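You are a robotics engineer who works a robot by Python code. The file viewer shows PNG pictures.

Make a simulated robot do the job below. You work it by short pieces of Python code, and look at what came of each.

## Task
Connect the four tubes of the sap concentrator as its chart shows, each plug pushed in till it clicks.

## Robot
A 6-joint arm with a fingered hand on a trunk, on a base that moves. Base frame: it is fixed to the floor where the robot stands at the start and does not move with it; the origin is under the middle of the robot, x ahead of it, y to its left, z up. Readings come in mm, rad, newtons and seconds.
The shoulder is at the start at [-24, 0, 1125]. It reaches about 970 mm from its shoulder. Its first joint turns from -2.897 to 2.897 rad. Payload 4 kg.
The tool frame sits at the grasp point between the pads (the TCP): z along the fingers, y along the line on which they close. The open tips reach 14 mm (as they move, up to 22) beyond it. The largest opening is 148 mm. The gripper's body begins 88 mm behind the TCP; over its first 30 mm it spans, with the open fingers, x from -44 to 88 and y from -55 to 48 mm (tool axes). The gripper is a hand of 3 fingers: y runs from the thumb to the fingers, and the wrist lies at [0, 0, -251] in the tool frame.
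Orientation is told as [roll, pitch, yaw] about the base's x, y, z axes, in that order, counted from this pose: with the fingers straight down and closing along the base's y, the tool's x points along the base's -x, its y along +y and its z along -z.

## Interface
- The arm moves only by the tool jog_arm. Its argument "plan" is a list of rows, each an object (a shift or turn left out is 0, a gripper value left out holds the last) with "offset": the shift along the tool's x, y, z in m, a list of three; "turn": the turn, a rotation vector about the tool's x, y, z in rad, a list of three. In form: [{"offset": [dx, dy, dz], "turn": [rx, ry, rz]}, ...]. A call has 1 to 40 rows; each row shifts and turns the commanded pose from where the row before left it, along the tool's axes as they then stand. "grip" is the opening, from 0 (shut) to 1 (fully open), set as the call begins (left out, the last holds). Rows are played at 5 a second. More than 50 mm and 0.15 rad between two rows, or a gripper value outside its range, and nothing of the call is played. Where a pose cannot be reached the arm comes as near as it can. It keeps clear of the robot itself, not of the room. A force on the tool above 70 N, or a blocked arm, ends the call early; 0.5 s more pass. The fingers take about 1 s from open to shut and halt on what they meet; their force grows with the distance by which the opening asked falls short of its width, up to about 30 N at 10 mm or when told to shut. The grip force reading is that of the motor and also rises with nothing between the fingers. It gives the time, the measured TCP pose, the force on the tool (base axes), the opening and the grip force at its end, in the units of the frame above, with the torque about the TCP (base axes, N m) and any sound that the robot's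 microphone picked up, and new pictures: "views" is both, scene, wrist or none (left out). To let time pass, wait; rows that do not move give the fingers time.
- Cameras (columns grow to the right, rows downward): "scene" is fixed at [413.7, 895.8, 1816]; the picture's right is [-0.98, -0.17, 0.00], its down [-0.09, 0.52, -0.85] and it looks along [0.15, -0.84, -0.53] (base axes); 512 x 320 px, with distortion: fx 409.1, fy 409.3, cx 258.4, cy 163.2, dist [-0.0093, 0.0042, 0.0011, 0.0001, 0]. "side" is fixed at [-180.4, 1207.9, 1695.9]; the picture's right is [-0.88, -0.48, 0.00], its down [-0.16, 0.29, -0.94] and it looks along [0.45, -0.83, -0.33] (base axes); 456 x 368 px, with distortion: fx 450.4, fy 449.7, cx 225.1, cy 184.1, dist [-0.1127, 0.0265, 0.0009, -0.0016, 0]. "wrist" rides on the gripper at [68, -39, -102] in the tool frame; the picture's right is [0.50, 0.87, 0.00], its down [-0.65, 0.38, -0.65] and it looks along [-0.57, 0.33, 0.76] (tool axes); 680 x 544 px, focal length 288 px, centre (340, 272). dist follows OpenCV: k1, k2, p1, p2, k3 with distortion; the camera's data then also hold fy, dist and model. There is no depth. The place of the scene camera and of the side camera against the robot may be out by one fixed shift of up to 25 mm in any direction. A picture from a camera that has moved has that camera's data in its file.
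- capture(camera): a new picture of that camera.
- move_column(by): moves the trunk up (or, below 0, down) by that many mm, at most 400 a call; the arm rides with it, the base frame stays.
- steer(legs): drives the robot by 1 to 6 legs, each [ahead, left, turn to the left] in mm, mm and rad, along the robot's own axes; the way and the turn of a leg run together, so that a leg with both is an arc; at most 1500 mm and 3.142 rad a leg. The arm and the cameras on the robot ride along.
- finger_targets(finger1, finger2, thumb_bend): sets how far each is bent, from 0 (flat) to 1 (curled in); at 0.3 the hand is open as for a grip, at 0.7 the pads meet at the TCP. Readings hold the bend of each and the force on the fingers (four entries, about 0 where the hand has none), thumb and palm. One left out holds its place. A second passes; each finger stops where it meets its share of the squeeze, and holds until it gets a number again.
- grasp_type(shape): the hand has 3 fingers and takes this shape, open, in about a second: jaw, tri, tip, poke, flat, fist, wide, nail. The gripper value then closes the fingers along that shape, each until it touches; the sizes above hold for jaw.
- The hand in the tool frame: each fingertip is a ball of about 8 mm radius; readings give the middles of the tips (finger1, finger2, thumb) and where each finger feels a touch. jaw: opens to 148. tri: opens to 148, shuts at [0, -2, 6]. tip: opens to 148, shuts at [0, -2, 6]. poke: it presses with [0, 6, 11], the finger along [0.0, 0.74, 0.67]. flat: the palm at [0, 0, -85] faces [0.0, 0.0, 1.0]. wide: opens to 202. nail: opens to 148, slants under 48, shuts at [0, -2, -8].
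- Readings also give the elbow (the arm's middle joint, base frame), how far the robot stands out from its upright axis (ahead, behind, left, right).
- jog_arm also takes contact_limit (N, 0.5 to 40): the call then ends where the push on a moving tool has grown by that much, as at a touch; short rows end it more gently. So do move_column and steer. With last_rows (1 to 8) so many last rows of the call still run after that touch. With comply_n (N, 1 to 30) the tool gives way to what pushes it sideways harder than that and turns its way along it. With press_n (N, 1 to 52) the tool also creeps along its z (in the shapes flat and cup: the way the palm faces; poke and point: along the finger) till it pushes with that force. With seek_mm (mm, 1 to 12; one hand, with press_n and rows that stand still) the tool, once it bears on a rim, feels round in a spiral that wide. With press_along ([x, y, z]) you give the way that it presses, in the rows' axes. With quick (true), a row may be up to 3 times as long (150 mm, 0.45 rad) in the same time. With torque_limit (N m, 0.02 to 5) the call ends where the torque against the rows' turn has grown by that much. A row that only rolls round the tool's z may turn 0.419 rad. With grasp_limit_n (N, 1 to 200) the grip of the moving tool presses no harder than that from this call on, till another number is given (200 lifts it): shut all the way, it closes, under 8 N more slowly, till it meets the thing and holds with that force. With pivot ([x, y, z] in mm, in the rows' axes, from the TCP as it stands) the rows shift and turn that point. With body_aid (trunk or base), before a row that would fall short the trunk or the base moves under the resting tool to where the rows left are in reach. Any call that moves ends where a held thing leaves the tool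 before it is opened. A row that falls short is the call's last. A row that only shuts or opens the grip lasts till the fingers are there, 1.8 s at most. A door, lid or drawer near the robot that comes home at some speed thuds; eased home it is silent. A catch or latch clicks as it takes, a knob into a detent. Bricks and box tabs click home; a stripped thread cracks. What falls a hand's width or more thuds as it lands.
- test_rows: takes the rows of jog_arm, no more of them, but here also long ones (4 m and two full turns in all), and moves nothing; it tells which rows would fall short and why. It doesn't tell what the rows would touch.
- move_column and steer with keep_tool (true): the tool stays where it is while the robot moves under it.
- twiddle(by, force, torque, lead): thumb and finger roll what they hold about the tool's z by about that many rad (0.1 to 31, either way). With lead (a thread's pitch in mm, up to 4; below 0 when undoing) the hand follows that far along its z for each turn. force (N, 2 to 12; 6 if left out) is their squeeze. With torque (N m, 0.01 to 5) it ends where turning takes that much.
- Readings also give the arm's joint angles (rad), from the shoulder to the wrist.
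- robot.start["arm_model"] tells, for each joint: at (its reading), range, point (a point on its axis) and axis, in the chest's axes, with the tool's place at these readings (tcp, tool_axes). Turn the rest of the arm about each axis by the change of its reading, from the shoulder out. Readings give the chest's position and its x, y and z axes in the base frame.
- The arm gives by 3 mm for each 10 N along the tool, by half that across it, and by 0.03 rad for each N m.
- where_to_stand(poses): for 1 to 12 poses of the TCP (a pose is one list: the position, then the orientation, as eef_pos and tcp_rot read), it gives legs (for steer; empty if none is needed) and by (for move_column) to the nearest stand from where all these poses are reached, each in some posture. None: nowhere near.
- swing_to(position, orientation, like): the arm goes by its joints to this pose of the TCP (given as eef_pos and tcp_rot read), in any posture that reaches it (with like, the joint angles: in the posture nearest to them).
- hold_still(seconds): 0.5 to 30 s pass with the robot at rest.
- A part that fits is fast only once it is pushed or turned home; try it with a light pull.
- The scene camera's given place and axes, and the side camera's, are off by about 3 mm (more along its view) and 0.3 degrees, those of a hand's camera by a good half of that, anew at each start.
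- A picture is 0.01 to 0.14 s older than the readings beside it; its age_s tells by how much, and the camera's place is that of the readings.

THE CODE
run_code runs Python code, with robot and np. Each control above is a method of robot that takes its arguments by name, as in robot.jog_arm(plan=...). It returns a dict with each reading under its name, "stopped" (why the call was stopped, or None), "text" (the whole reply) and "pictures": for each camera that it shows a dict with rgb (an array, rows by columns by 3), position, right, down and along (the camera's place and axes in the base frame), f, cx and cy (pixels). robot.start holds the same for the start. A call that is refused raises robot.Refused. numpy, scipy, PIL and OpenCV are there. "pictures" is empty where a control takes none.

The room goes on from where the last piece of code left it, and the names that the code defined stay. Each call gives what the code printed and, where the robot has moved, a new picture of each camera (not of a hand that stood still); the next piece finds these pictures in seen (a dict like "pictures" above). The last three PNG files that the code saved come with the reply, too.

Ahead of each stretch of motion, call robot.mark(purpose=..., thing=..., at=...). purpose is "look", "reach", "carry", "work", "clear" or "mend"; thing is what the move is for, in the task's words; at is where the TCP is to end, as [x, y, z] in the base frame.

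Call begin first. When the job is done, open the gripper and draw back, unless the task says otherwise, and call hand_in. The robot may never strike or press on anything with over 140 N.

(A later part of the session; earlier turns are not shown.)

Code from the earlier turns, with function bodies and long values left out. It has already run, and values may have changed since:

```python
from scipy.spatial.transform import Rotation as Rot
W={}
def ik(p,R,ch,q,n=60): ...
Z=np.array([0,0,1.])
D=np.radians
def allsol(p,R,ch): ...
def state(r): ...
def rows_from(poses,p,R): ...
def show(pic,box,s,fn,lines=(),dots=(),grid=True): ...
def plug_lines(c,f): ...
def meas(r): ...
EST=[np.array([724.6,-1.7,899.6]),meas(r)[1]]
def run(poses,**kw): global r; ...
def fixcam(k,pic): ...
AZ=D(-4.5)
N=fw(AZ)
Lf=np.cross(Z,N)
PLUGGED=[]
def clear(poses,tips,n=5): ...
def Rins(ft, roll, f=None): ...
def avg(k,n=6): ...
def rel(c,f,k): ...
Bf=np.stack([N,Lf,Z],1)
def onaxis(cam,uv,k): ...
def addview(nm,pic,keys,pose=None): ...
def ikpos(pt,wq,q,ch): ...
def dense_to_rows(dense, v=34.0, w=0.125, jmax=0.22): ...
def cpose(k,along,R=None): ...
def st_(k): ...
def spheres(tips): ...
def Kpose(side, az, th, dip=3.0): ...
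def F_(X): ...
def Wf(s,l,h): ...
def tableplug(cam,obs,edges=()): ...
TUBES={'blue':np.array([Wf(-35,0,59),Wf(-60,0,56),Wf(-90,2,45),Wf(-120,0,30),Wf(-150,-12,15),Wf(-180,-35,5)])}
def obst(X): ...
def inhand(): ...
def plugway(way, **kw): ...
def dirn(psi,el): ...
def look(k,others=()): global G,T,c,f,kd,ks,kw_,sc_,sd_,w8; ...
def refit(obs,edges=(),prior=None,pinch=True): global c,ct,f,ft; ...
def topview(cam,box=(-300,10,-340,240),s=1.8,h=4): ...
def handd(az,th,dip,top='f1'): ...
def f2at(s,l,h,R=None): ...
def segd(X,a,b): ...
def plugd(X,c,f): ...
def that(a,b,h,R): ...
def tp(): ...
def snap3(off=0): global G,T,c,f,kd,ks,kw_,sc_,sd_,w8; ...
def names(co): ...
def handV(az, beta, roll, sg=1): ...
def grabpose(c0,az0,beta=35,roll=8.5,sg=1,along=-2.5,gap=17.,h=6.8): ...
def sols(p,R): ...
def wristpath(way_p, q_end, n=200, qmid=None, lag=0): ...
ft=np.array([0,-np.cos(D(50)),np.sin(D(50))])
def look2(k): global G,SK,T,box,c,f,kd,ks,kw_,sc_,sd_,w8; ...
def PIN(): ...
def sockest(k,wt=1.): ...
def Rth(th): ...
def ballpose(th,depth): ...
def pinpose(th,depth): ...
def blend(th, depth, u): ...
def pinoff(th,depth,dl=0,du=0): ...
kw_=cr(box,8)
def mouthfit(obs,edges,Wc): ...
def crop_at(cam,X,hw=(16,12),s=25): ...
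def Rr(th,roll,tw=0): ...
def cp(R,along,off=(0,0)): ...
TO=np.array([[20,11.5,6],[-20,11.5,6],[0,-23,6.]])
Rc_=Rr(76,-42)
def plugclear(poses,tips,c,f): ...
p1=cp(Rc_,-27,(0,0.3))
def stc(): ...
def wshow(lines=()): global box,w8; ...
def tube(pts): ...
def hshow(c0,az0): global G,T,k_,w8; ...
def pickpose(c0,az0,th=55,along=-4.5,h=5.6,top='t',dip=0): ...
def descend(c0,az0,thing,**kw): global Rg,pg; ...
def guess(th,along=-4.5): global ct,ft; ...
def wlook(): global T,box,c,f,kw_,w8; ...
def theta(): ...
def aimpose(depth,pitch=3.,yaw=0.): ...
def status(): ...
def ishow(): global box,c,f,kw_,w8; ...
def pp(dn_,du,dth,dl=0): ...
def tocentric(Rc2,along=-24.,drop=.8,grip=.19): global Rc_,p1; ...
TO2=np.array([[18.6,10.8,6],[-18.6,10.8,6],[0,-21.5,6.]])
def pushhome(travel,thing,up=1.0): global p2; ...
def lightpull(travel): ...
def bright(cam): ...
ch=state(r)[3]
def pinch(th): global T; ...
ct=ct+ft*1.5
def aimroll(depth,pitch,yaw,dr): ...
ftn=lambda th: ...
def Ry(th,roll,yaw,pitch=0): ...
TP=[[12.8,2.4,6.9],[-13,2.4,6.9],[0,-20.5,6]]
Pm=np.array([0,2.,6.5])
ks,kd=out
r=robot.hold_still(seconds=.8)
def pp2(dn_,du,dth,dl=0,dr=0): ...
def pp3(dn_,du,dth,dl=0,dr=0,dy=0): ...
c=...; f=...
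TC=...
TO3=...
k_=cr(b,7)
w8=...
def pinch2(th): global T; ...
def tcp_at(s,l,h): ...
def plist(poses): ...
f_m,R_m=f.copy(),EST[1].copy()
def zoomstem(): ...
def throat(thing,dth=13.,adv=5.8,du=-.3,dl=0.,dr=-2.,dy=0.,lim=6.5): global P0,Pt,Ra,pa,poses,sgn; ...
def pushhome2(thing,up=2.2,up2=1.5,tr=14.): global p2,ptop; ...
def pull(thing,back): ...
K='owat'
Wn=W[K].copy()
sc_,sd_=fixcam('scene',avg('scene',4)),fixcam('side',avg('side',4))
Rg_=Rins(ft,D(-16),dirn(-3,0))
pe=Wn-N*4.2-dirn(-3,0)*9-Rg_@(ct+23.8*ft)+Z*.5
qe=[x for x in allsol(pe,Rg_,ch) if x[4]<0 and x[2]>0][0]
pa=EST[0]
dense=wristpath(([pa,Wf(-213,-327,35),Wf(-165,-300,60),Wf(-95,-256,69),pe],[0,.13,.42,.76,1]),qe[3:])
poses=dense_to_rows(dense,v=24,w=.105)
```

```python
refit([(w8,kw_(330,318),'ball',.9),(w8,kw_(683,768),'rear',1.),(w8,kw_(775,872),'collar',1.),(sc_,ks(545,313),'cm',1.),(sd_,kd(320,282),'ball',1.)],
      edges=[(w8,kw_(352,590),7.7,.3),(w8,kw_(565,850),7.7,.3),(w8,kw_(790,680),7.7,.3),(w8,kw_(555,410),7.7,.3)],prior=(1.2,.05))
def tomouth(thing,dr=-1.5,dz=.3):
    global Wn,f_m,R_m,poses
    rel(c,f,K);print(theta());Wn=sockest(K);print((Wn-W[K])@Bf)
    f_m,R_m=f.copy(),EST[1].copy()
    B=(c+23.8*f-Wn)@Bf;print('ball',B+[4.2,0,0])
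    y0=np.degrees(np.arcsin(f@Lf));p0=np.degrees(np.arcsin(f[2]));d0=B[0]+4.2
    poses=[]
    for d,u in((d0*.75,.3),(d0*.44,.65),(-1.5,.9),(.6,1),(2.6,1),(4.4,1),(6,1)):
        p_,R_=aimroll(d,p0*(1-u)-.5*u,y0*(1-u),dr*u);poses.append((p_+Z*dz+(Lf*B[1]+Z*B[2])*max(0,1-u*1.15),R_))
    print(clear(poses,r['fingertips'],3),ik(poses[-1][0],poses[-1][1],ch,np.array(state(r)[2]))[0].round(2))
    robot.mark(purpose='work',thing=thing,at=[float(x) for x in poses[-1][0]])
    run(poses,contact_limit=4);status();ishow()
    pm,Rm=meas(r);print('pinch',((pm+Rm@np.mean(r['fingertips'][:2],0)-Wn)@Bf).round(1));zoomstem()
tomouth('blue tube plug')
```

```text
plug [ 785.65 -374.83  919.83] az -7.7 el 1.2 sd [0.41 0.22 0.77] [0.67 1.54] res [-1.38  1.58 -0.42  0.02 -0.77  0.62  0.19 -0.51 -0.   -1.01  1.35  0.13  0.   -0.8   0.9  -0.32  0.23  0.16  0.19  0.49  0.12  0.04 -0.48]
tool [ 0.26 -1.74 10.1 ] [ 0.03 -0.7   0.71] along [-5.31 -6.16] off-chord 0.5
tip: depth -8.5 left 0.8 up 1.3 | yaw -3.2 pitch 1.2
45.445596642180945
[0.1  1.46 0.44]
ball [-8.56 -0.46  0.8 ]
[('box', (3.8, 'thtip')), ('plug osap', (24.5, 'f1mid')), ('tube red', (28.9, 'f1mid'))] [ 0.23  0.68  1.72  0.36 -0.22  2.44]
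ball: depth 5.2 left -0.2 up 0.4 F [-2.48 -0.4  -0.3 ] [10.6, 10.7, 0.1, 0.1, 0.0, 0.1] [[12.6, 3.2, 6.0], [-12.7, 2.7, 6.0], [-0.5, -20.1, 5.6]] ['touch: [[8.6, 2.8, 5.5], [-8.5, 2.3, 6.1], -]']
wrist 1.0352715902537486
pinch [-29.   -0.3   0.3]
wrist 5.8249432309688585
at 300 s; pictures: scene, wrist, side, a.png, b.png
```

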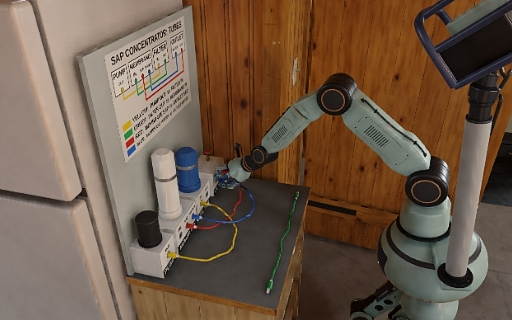

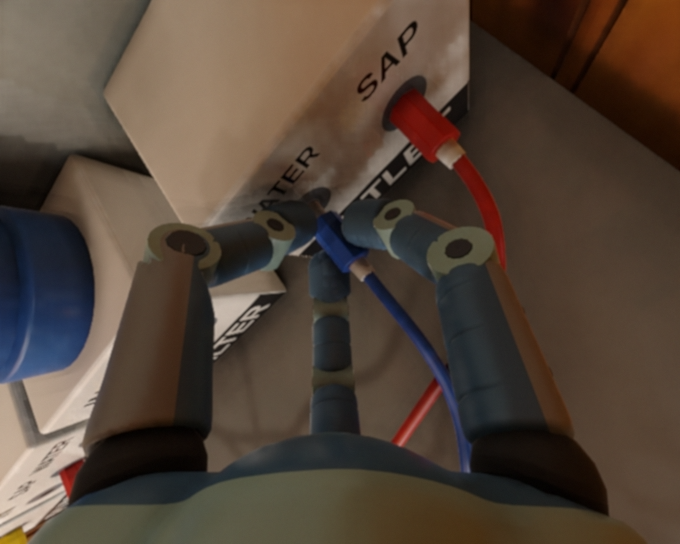

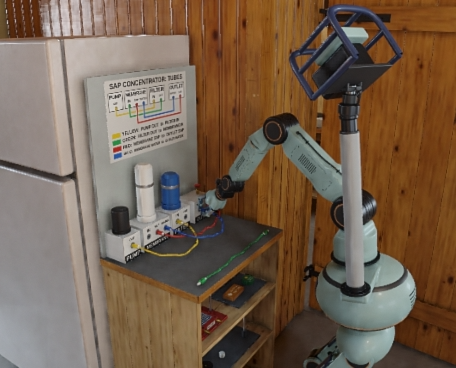

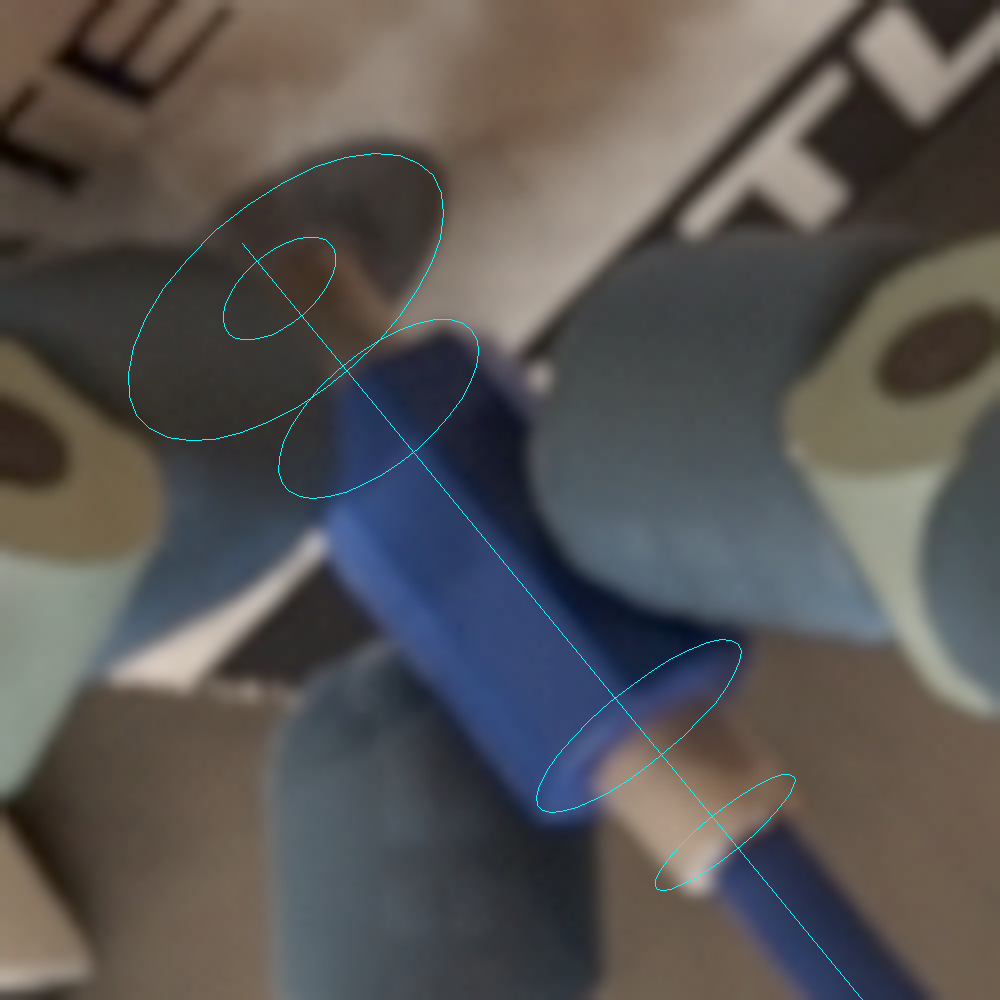

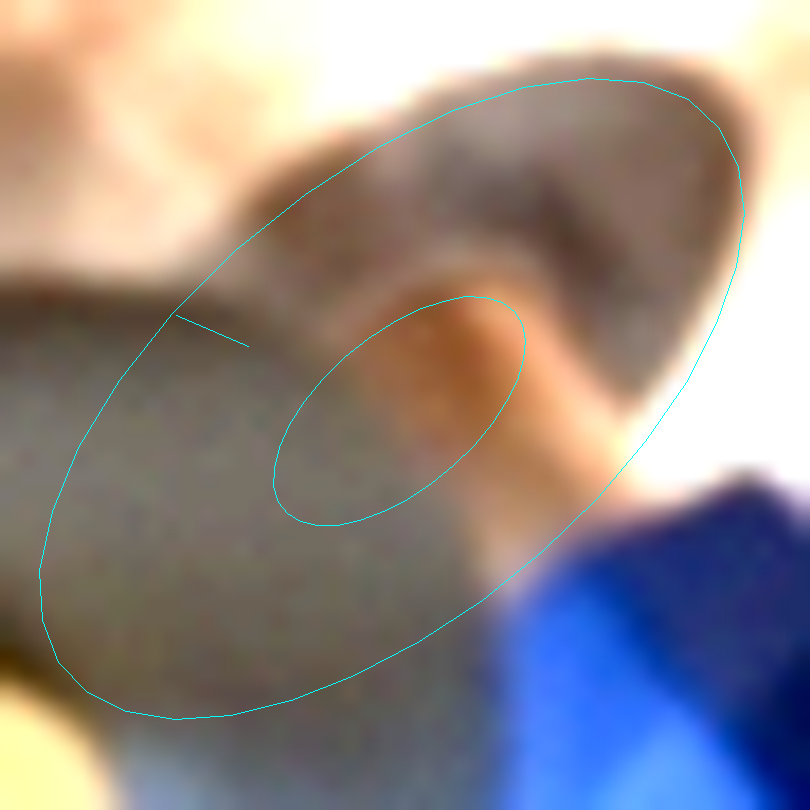

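```python
throat('blue tube plug',dth=11,du=1.,dl=-.3,dr=-3)
```

```text
[ 0.25  0.72  1.8   0.04 -0.51  2.7 ] [('box', (1.7, 'thtip')), ('plug osap', (20.1, 'f1mid')), ('tube red', (25.0, 'f1mid'))]
tips at [-22.5   0.7   3.5] F [-4.8   1.13  0.  ] [10.7, 11.3, 0.0, 0.0, 0.1, 0.0] [[12.4, 3.6, 5.6], [-12.6, 3.2, 6.3], [-0.5, -20.1, 5.6]] ['touch: [[8.3, 3.9, 6.2], [-7.7, 2.5, 6.6], -]']
wrist 1.6778159241637831
pinch [-24.5  -0.3   0.9]
at 301 s; pictures: scene, wrist, side, a.png
```

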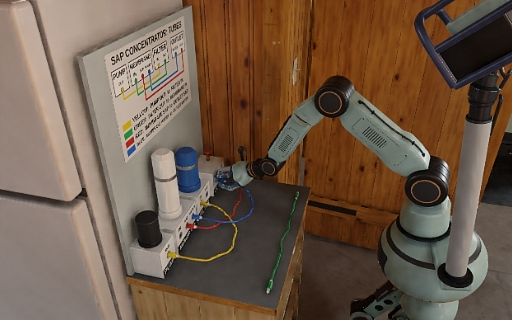

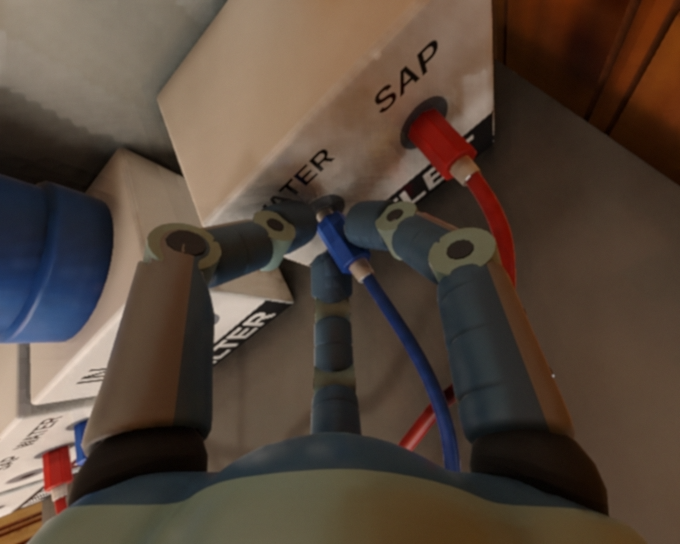

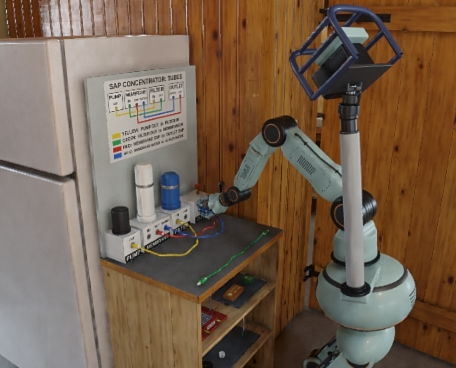

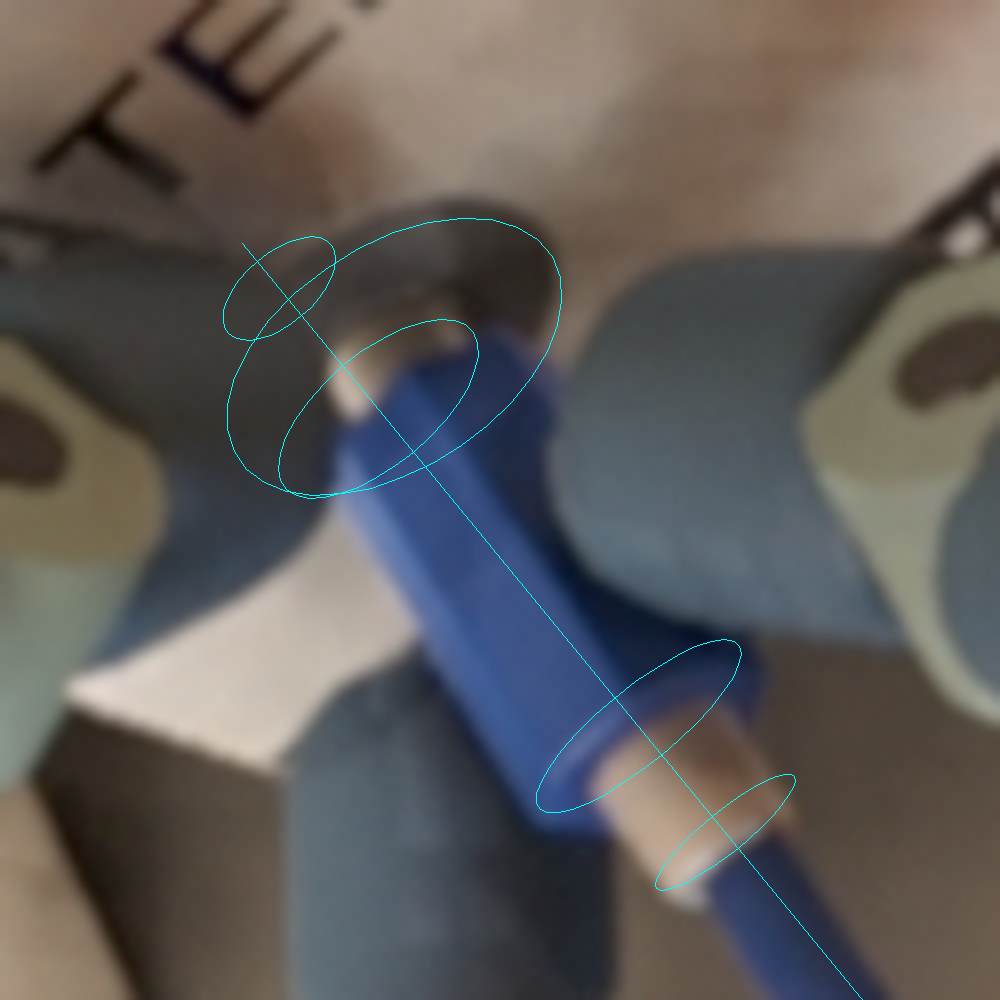

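```python
poses=tocentric(Rr(74,-31),along=-24.5,drop=.2);q_=np.array(state(r)[2])
for p_ in poses: q_=ik(p_[0],p_[1],ch,q_)[0]
print(q_.round(2),clear(poses,TO2,4),plugclear(poses,TO2,Wn-N*19.5,N),clear([(p1+N*8+Z*3,Rc_)],TC,4))
if abs(q_[5])<2.98:
    robot.mark(purpose='reach',thing='blue tube plug',at=[float(x) for x in p1])
    run(poses,grip=.19);stc();wshow(plug_lines(Wn-N*19.3,N))
```

```text
[ 0.28  0.86  1.87 -0.06 -1.05  2.64] [('box', (4.2, 'thtip')), ('tube red', (5.6, 'f2prox')), ('plug osap', (11.1, 'f1mid')), ('table', (13.3, 'f2pip'))] [np.float64(3.5), np.float64(4.1), np.float64(4.8), np.float64(5.2), np.float64(5.1), np.float64(5.3)] [('box', (6.0, 'thtip')), ('plug osap', (13.6, 'f1mid')), ('tube red', (13.8, 'f2prox')), ('table', (19.5, 'f2pip'))]
tips at [-23.8  -0.5   1. ] F [-0.05  0.6   0.7 ] [0.1, 0.1, 0.0, 0.1, 0.0, 0.1] [[19.8, 11.0, 6.2], [-19.0, 11.6, 7.0], [-0.1, -22.8, 5.9]] []
wrist 2.9837793757208764
at 303 s; pictures: scene, wrist, side, a.png
```

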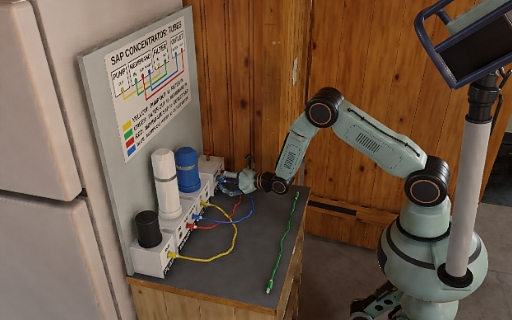

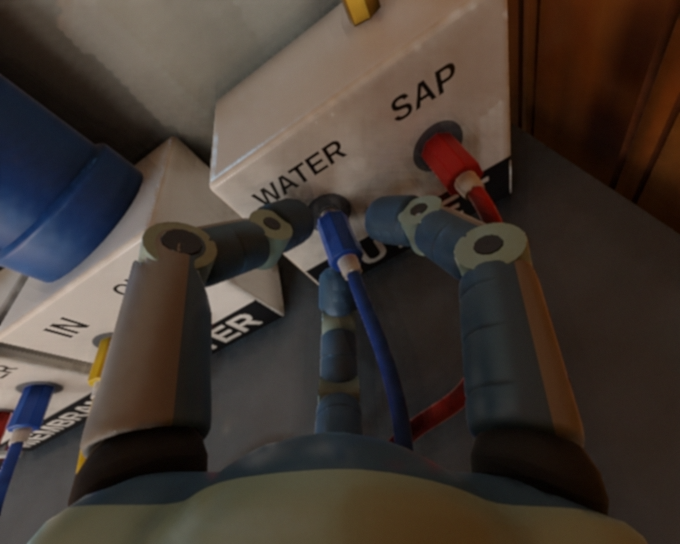

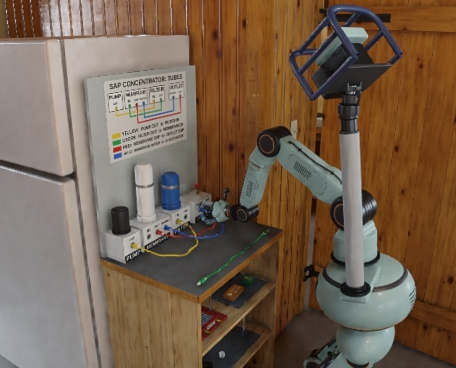

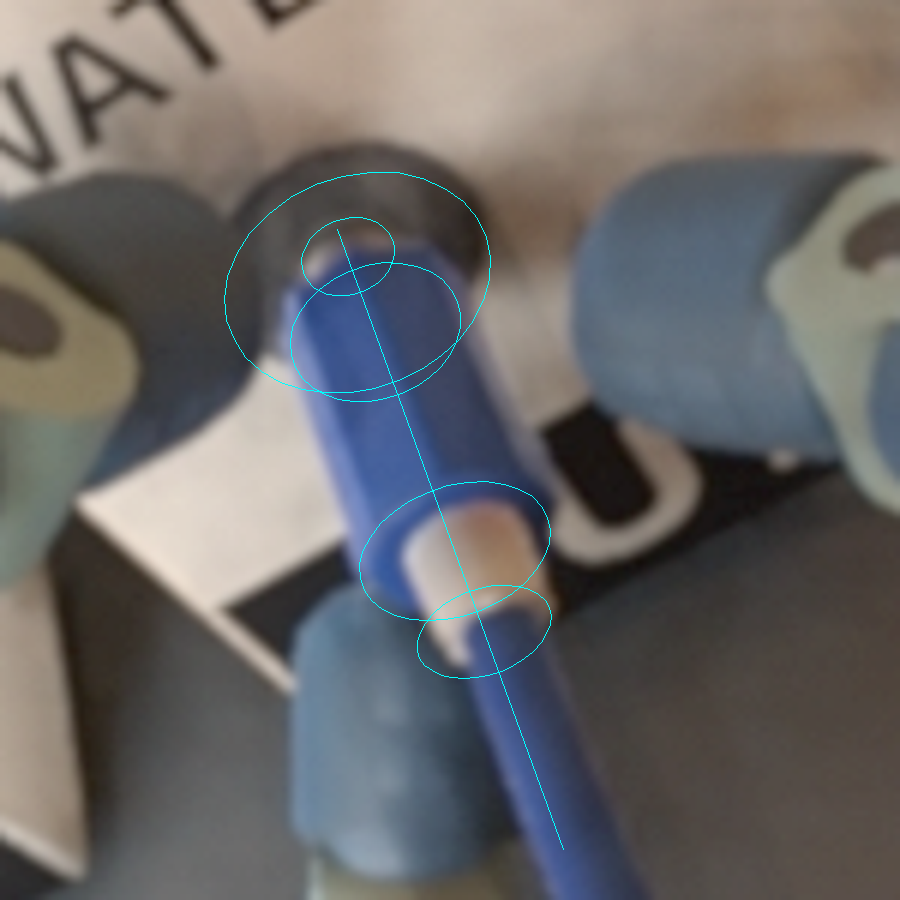

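```python
p1=p1-Lf*.5
ok=pushhome2('blue tube plug',up=2.2,up2=1.2,tr=14.5);print(ok);wshow(plug_lines(Wn-N*13,N))
```

```text
tips at [-24.2  -0.1   2.5] F [1.5  0.12 0.2 ] [19.9, 20.8, 0.0, 0.0, 19.6, 0.1] [[11.1, 5.8, 6.1], [-11.9, 7.0, 6.0], [0.0, -11.8, 4.9]] ['touch: [[6.0, 4.3, 5.0], [-8.2, 4.7, 5.4], [-1.0, -7.2, 5.9]]']
tips at [-15.8   1.    2.2] F [-11.46   0.3   -0.4 ] [31.2, 31.4, 0.0, 0.0, 29.1, 0.0] [[10.7, 7.6, 5.2], [-11.6, 7.8, 6.4], [0.6, -10.2, 4.0]] ['touch: [[6.0, 5.4, 5.0], [-7.3, 6.2, 5.2], [-1.0, -5.7, 4.7]]', 'heard: snap']
True
wrist 0.8969939446366783
at 306 s; pictures: scene, wrist, side, a.png
```

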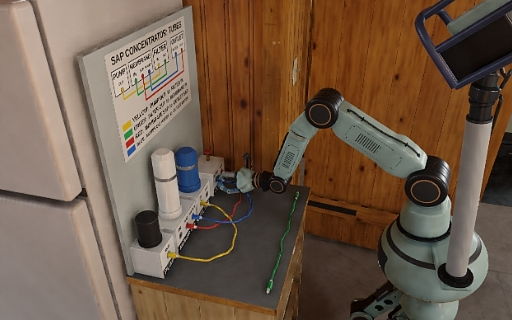

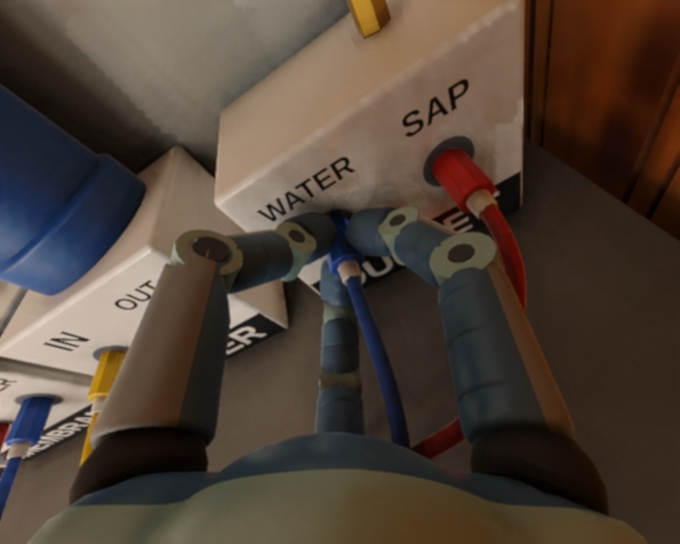

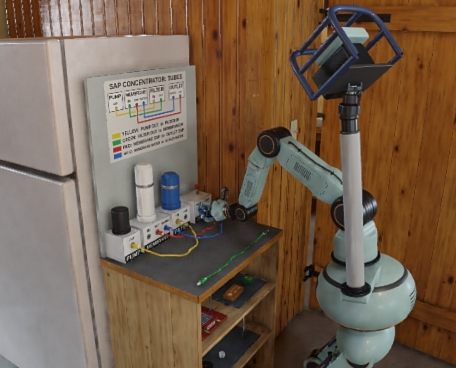

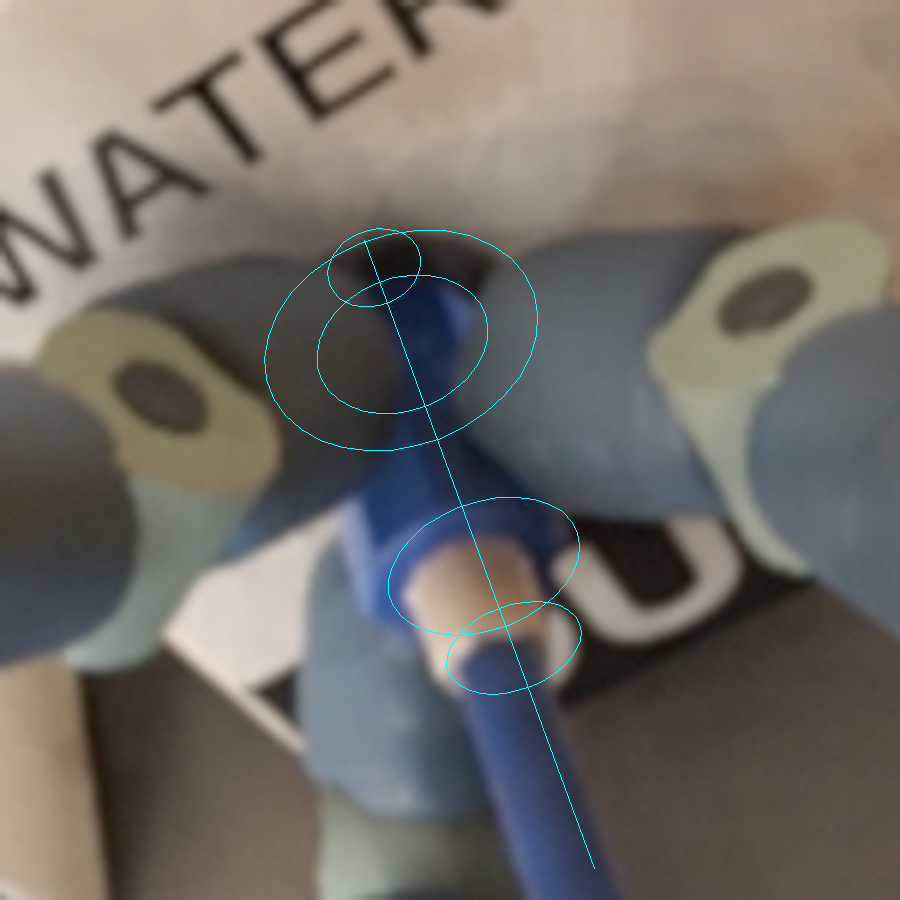

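```python
pull('blue tube plug',8.8);PLUGGED.append('owat')
TUBES['blue']=tube([(-34,0,59),(-101,-12,50),(-150,-50,36),(-182,-115,18),(-160,-185,24),(-105,-225,45),(-34,-236,59)])
sc_,sd_=fixcam('scene',avg('scene',4)),fixcam('side',avg('side',4))
show(sc_,(180,160,270,250),10,'a.png',[TUBES['blue']]);show(sd_,(150,190,240,270),10,'b.png',[TUBES['blue']])
c0=Wf(-315,-283,7.4);az0=AZ+D(-90)
pg,Rg=pickpose(c0,az0,th=50,h=3.6,along=-4);ph=pg+Z*25
print([x.round(2) for x in allsol(ph,Rg,ch)],clear([(pg,Rg)],TO,4))
qe=[x for x in allsol(ph,Rg,ch) if x[4]<0 and x[2]>0][0];qn=np.array(state(r)[2])
pa=EST[0].copy();up_=-Rc_[:,1];up_=up_-N*(up_@N)
dense=wristpath(([pa,pa-N*15+up_*9,pa-N*38+up_*30,Wf(-170,-245,88),Wf(-280,-274,58),ph],[0,.1,.22,.55,.84,1]),qe[3:],qmid=[(.1,qn[3:]+[.02,.04,-.02])])
poses=dense_to_rows(dense,v=38);print(len(poses),np.linalg.norm(poses[-1][0]-ph),Rot.from_matrix(poses[-1][1].T@Rg).magnitude())
for p_,R_ in poses: print(F_(p_+R_@[0,0,6]).round(0),clear([(p_,R_)],TO3,3))
print(robot.test_rows(plan=rows_from(poses,*EST))['text'])
```

```text
tips at [-17.2  -0.1   3.1] F [3.8 0.2 0.5] [27.0, 27.2, 0.0, 0.0, 26.5, 0.0] [[11.2, 5.9, 4.8], [-11.6, 7.0, 4.7], [-0.2, -10.8, 4.6]] ['touch: [[7.0, 3.6, 4.7], [-8.2, 5.3, 5.3], [-1.2, -7.0, 5.8]]']
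scene 0.7972513834635416
side 0.8142539886854818
[array([ 0.04,  0.59,  2.12, -1.29,  0.91, -0.38]), array([ 0.04,  0.59,  2.12,  1.85, -0.91,  2.76])] [('table', (-6.5, 'f2tip')), ('tube blue', (103.3, 'f2prox')), ('wall', (112.1, 'thtip')), ('tube red', (147.4, 'f2pip'))]
18 0.011745735496146239 0.0007938805892126753
[ -30. -232.   67.] [('plug owat', (4.1, 'f2tip')), ('tube blue', (7.9, 'f2tip')), ('tube red', (12.2, 'f2prox'))]
[ -49. -222.   83.] [('plug owat', (10.6, 'f1tip')), ('tube blue', (13.9, 'f2tip')), ('tube red', (18.7, 'f2pip'))]
[ -83. -225.   86.] [('tube blue', (12.5, 'f2tip')), ('tube red', (28.5, 'f2mid')), ('plug owat', (32.1, 'f2tip'))]
[-115. -234.   86.] [('tube blue', (12.4, 'f2tip')), ('tube red', (34.9, 'f2tip')), ('table', (49.2, 'f2pip'))]
[-143. -242.   86.] [('tube blue', (23.8, 'f2tip')), ('tube red', (49.3, 'f2tip')), ('table', (51.9, 'f2pip'))]
[-168. -248.   85.] [('tube blue', (38.9, 'f2dip')), ('table', (54.2, 'f2pip')), ('tube red', (67.7, 'f2tip'))]
[-192. -255.   82.] [('tube blue', (53.3, 'f2dip')), ('table', (53.6, 'f2pip')), ('tube red', (86.1, 'f2tip'))]
[-215. -262.   76.] [('table', (50.0, 'f2dip')), ('tube blue', (67.6, 'f2dip')), ('wall', (93.9, 'f1tip'))]
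[-236. -268.   70.] [('table', (44.7, 'f2dip')), ('tube blue', (79.1, 'f2pip')), ('wall', (94.1, 'f1tip'))]
[-254. -273.   64.] [('table', (39.1, 'f2tip')), ('tube blue', (87.6, 'f2pip')), ('wall', (94.5, 'thtip'))]
[-269. -277.   58.] [('table', (34.1, 'f2tip')), ('wall', (92.2, 'thtip')), ('tube blue', (93.6, 'f2pip'))]
[-280. -279.   54.] [('table', (30.4, 'f2tip')), ('wall', (92.9, 'thtip')), ('tube blue', (97.0, 'f2pip'))]
[-290. -280.   50.] [('table', (27.3, 'f2tip')), ('wall', (95.2, 'thtip')), ('tube blue', (99.1, 'f2pip'))]
[-298. -282.   46.] [('table', (24.5, 'f2tip')), ('wall', (98.4, 'thtip')), ('tube blue', (100.5, 'f2pip'))]
[-304. -283.   43.] [('table', (22.1, 'f2tip')), ('tube blue', (101.8, 'f2pip')), ('wall', (102.2, 'thtip'))]
[-310. -283.   40.] [('table', (19.9, 'f2tip')), ('tube blue', (103.1, 'f2pip')), ('wall', (106.4, 'thtip'))]
[-313. -284.   37.] [('table', (18.4, 'f2tip')), ('tube blue', (104.1, 'f2pip')), ('wall', (109.7, 'thtip'))]
[-315. -284.   36.] [('table', (17.7, 'f1tip')), ('tube blue', (104.6, 'f2pip')), ('wall', (111.2, 'thtip'))]
every row is in reach
fingertips at the last pose, as now bent (base frame): [[495.0, -398.0, 891.0], [517.0, -400.0, 889.0], [505.0, -410.0, 904.0]]
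at 307 s; pictures: scene, wrist, side, a.png, b.png
```

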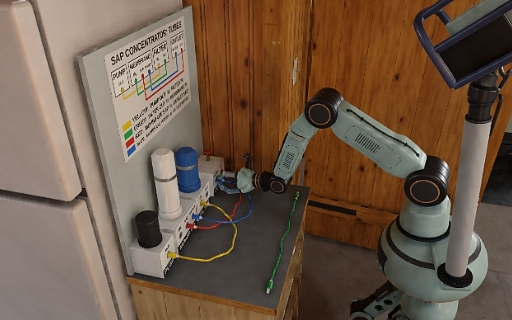

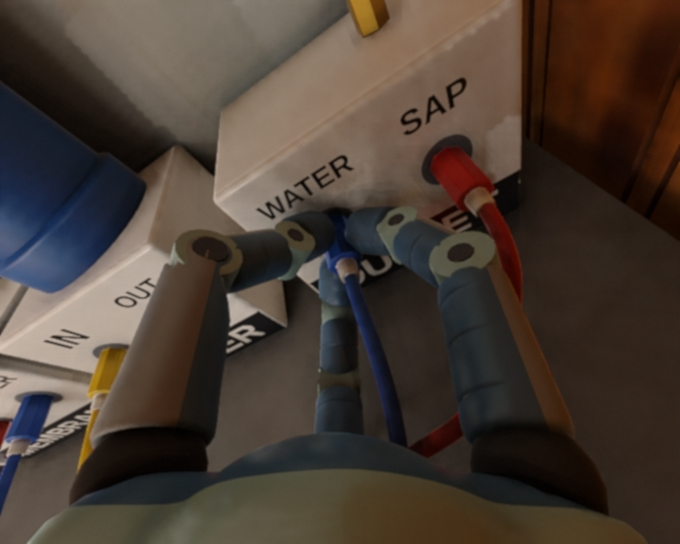

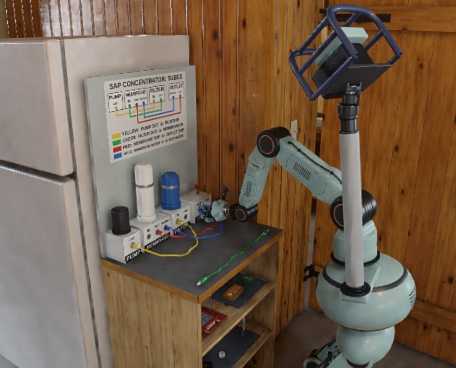

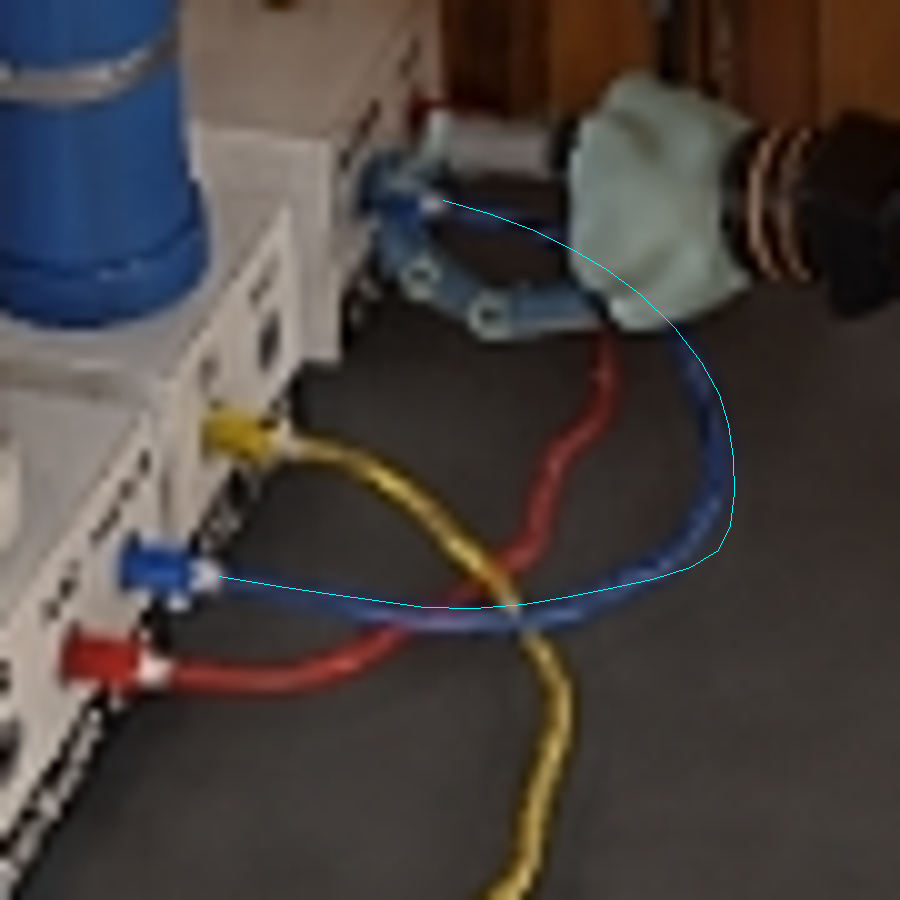

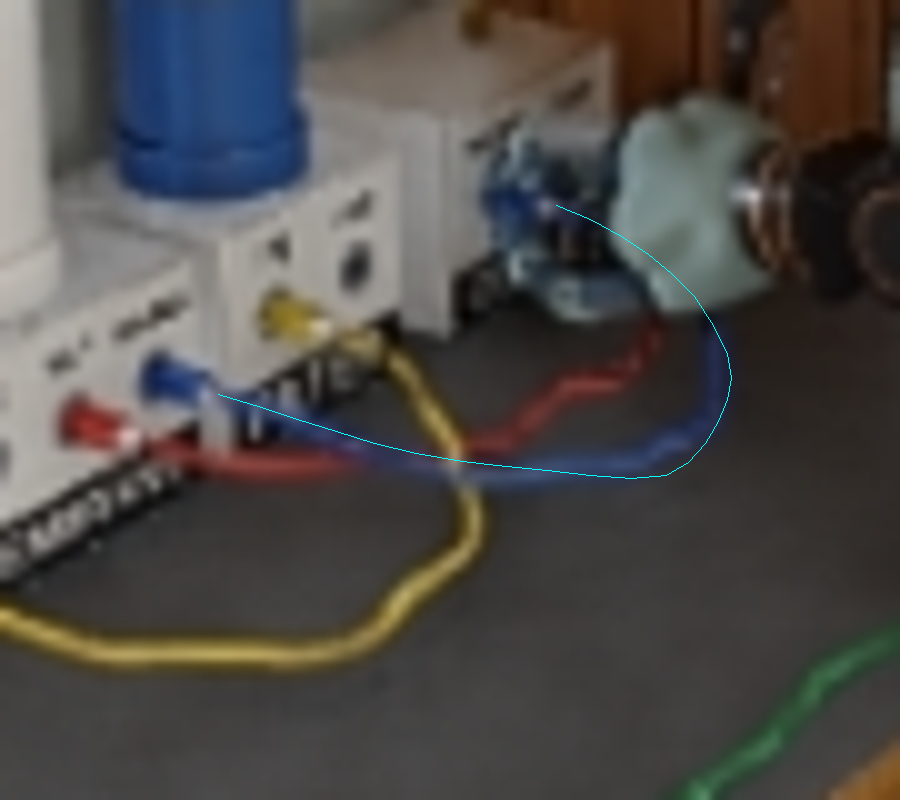

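```python
TUBES['blue']=tube([(-34,0,59),(-101,-8,49),(-148,-45,36),(-176,-115,22),(-156,-183,28),(-105,-228,48),(-34,-236,59)])
dense=wristpath(([pa,pa-N*15+up_*10,pa-N*38+up_*35,Wf(-170,-247,95),Wf(-280,-274,60),ph],[0,.1,.22,.55,.84,1]),qe[3:],qmid=[(.1,qn[3:]+[.02,.04,-.02])])
poses=dense_to_rows(dense,v=38);print(clear(poses[1:],TO3,3))
robot.mark(purpose='clear',thing='blue tube plug',at=[float(x) for x in poses[1][0]])
run([(pa+N*1.5,Rc_),(pa+N*1.5,Rc_),(pa-N*2+up_*1,Rc_)]+poses[:2],grip=.22);tp()
if np.linalg.norm(r['wrist_force'])<2.5 and not r['stopped']:
    robot.mark(purpose='reach',thing='green tube plug',at=[float(x) for x in ph])
    run(poses[2:],grip=.2);tp();hshow(c0,az0)
```

```text
[('plug owat', (11.3, 'f1tip')), ('tube blue', (15.6, 'f2tip')), ('table', (17.7, 'f1tip'))]
[[-50.8, -245.7, 87.0], [-51.7, -210.0, 65.1], [-40.0, -209.9, 104.3]] [-0.3, 0.4, 0.1] [0.61, 0.61, 0.62] [0.0, 0.0, 0.0, 0.1, 0.0, 0.0] [[21.1, 11.1, 6.0], [-20.8, 11.7, 5.9], [-0.7, -23.9, 5.7]] []
[[-334.8, -277.1, 26.3], [-294.6, -276.9, 26.1], [-314.4, -298.5, 51.3]] [-0.1, 0.3, 0.1] [0.62, 0.62, 0.63] [0.0, 0.1, 0.0, 0.0, 0.0, 0.0] [[20.1, 11.0, 6.1], [-20.1, 11.1, 6.3], [-0.2, -22.0, 6.4]] []
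at 312 s; pictures: scene, wrist, side, a.png
```

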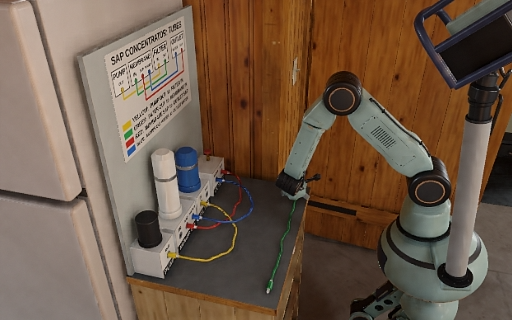

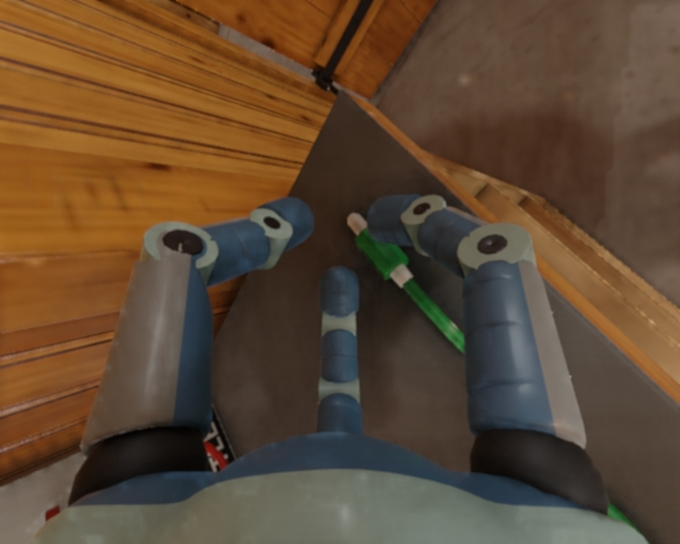

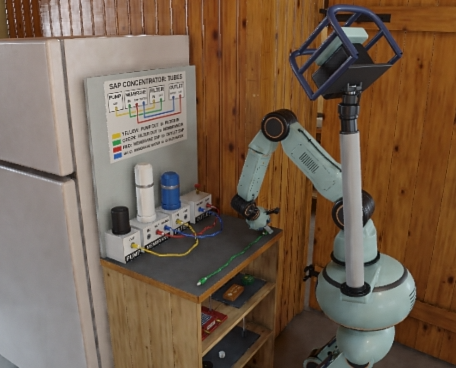

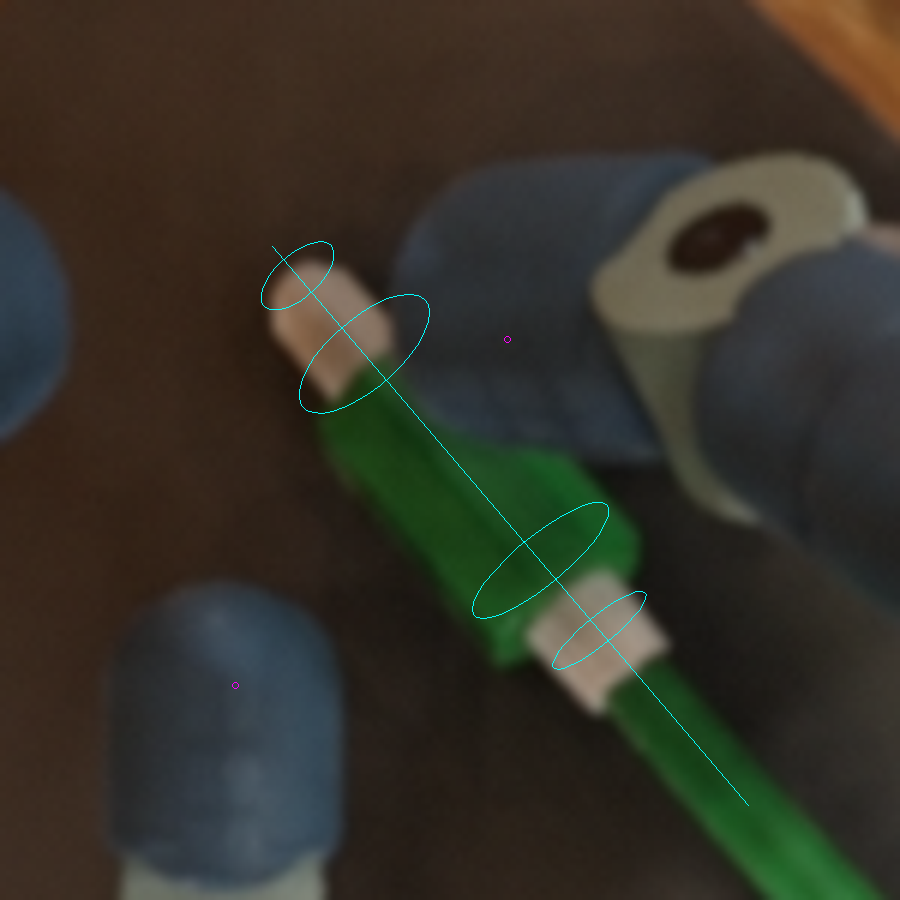

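```python
c0,az0=tableplug(w8,[(k_(321,306),'ball'),(k_(570,600),'rear'),(k_(634,682),'collar')],[(k_(322,445),7.7),(k_(495,662),7.7),(k_(638,535),7.7)])
descend(c0,az0,'green tube plug',th=50,h=3.6,along=-3.5);print(r['touch'],r['moment'])
```

```text
plug [-314.67 -278.57    7.4 ] heading off the panel normal -90.6 res [ 0.55  0.51 -0.06  0.53 -0.48 -0.85  0.15  0.29  0.24  0.81]
[[-331.8, -274.7, 9.7], [-296.6, -274.6, 9.4], [-315.1, -292.0, 29.6]] [0.1, 2.7, 11.3] [0.65, 0.65, 0.64] [6.4, 4.4, 0.0, 0.0, 0.0, 0.0] [[17.1, 5.9, 5.3], [-18.1, 6.6, 5.0], [0.1, -20.3, 5.6]] ['touch: [[20.0, 12.5, 10.6], [-19.8, 13.5, 9.9], -]']
along [-3.66 -4.19 13.46] across [ 17.22 -17.98   0.31]
[[20.0, 12.5, 10.6], [-19.8, 13.5, 9.9], None] [0.01, 0.04, -0.07]
at 314 s; pictures: scene, wrist, side
```

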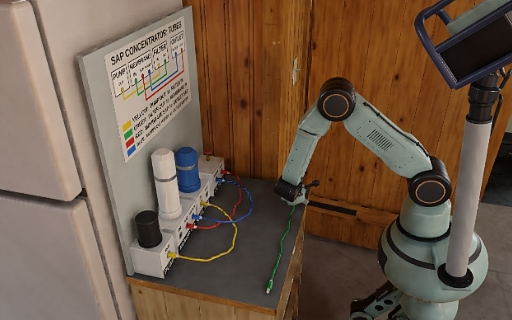

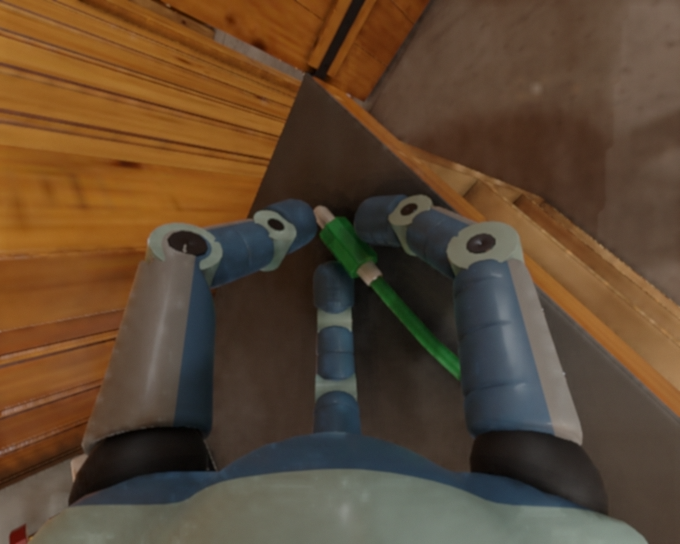

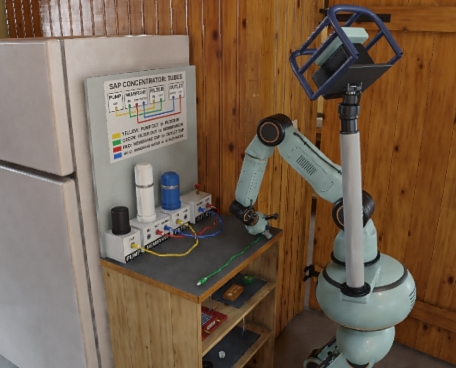

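```python
pinch2(50)
```

```text
[[-328.5, -276.9, 9.2], [-301.6, -276.3, 9.1], [-315.5, -291.5, 29.4]] [-1.4, 3.1, 9.9] [0.66, 0.66, 0.64] [9.9, 9.6, 0.0, 0.0, 0.1, 0.0] [[13.3, 4.4, 7.4], [-13.6, 5.1, 6.8], [0.1, -20.3, 5.6]] ['mean force: [0.08, 2.26, 9.55]', 'touch: [[8.8, 6.2, 12.0], [-10.0, 7.4, 11.3], -]']
[[-328.2, -278.9, 9.3], [-302.1, -278.8, 9.7], [-315.2, -292.8, 27.1]] [-0.1, 0.3, 0.8] [0.67, 0.67, 0.64] [10.8, 10.4, 0.1, 0.1, 0.0, 0.1] [[13.3, 2.1, 6.5], [-12.8, 2.2, 6.0], [0.1, -20.3, 5.6]] ['mean force: [-0.26, 1.11, 3.29]', 'touch: [[7.7, 2.2, 6.8], [-7.6, 2.3, 6.9], -]']
wrist 4.896992142445213
at 316 s; pictures: scene, wrist, side, a.png
```

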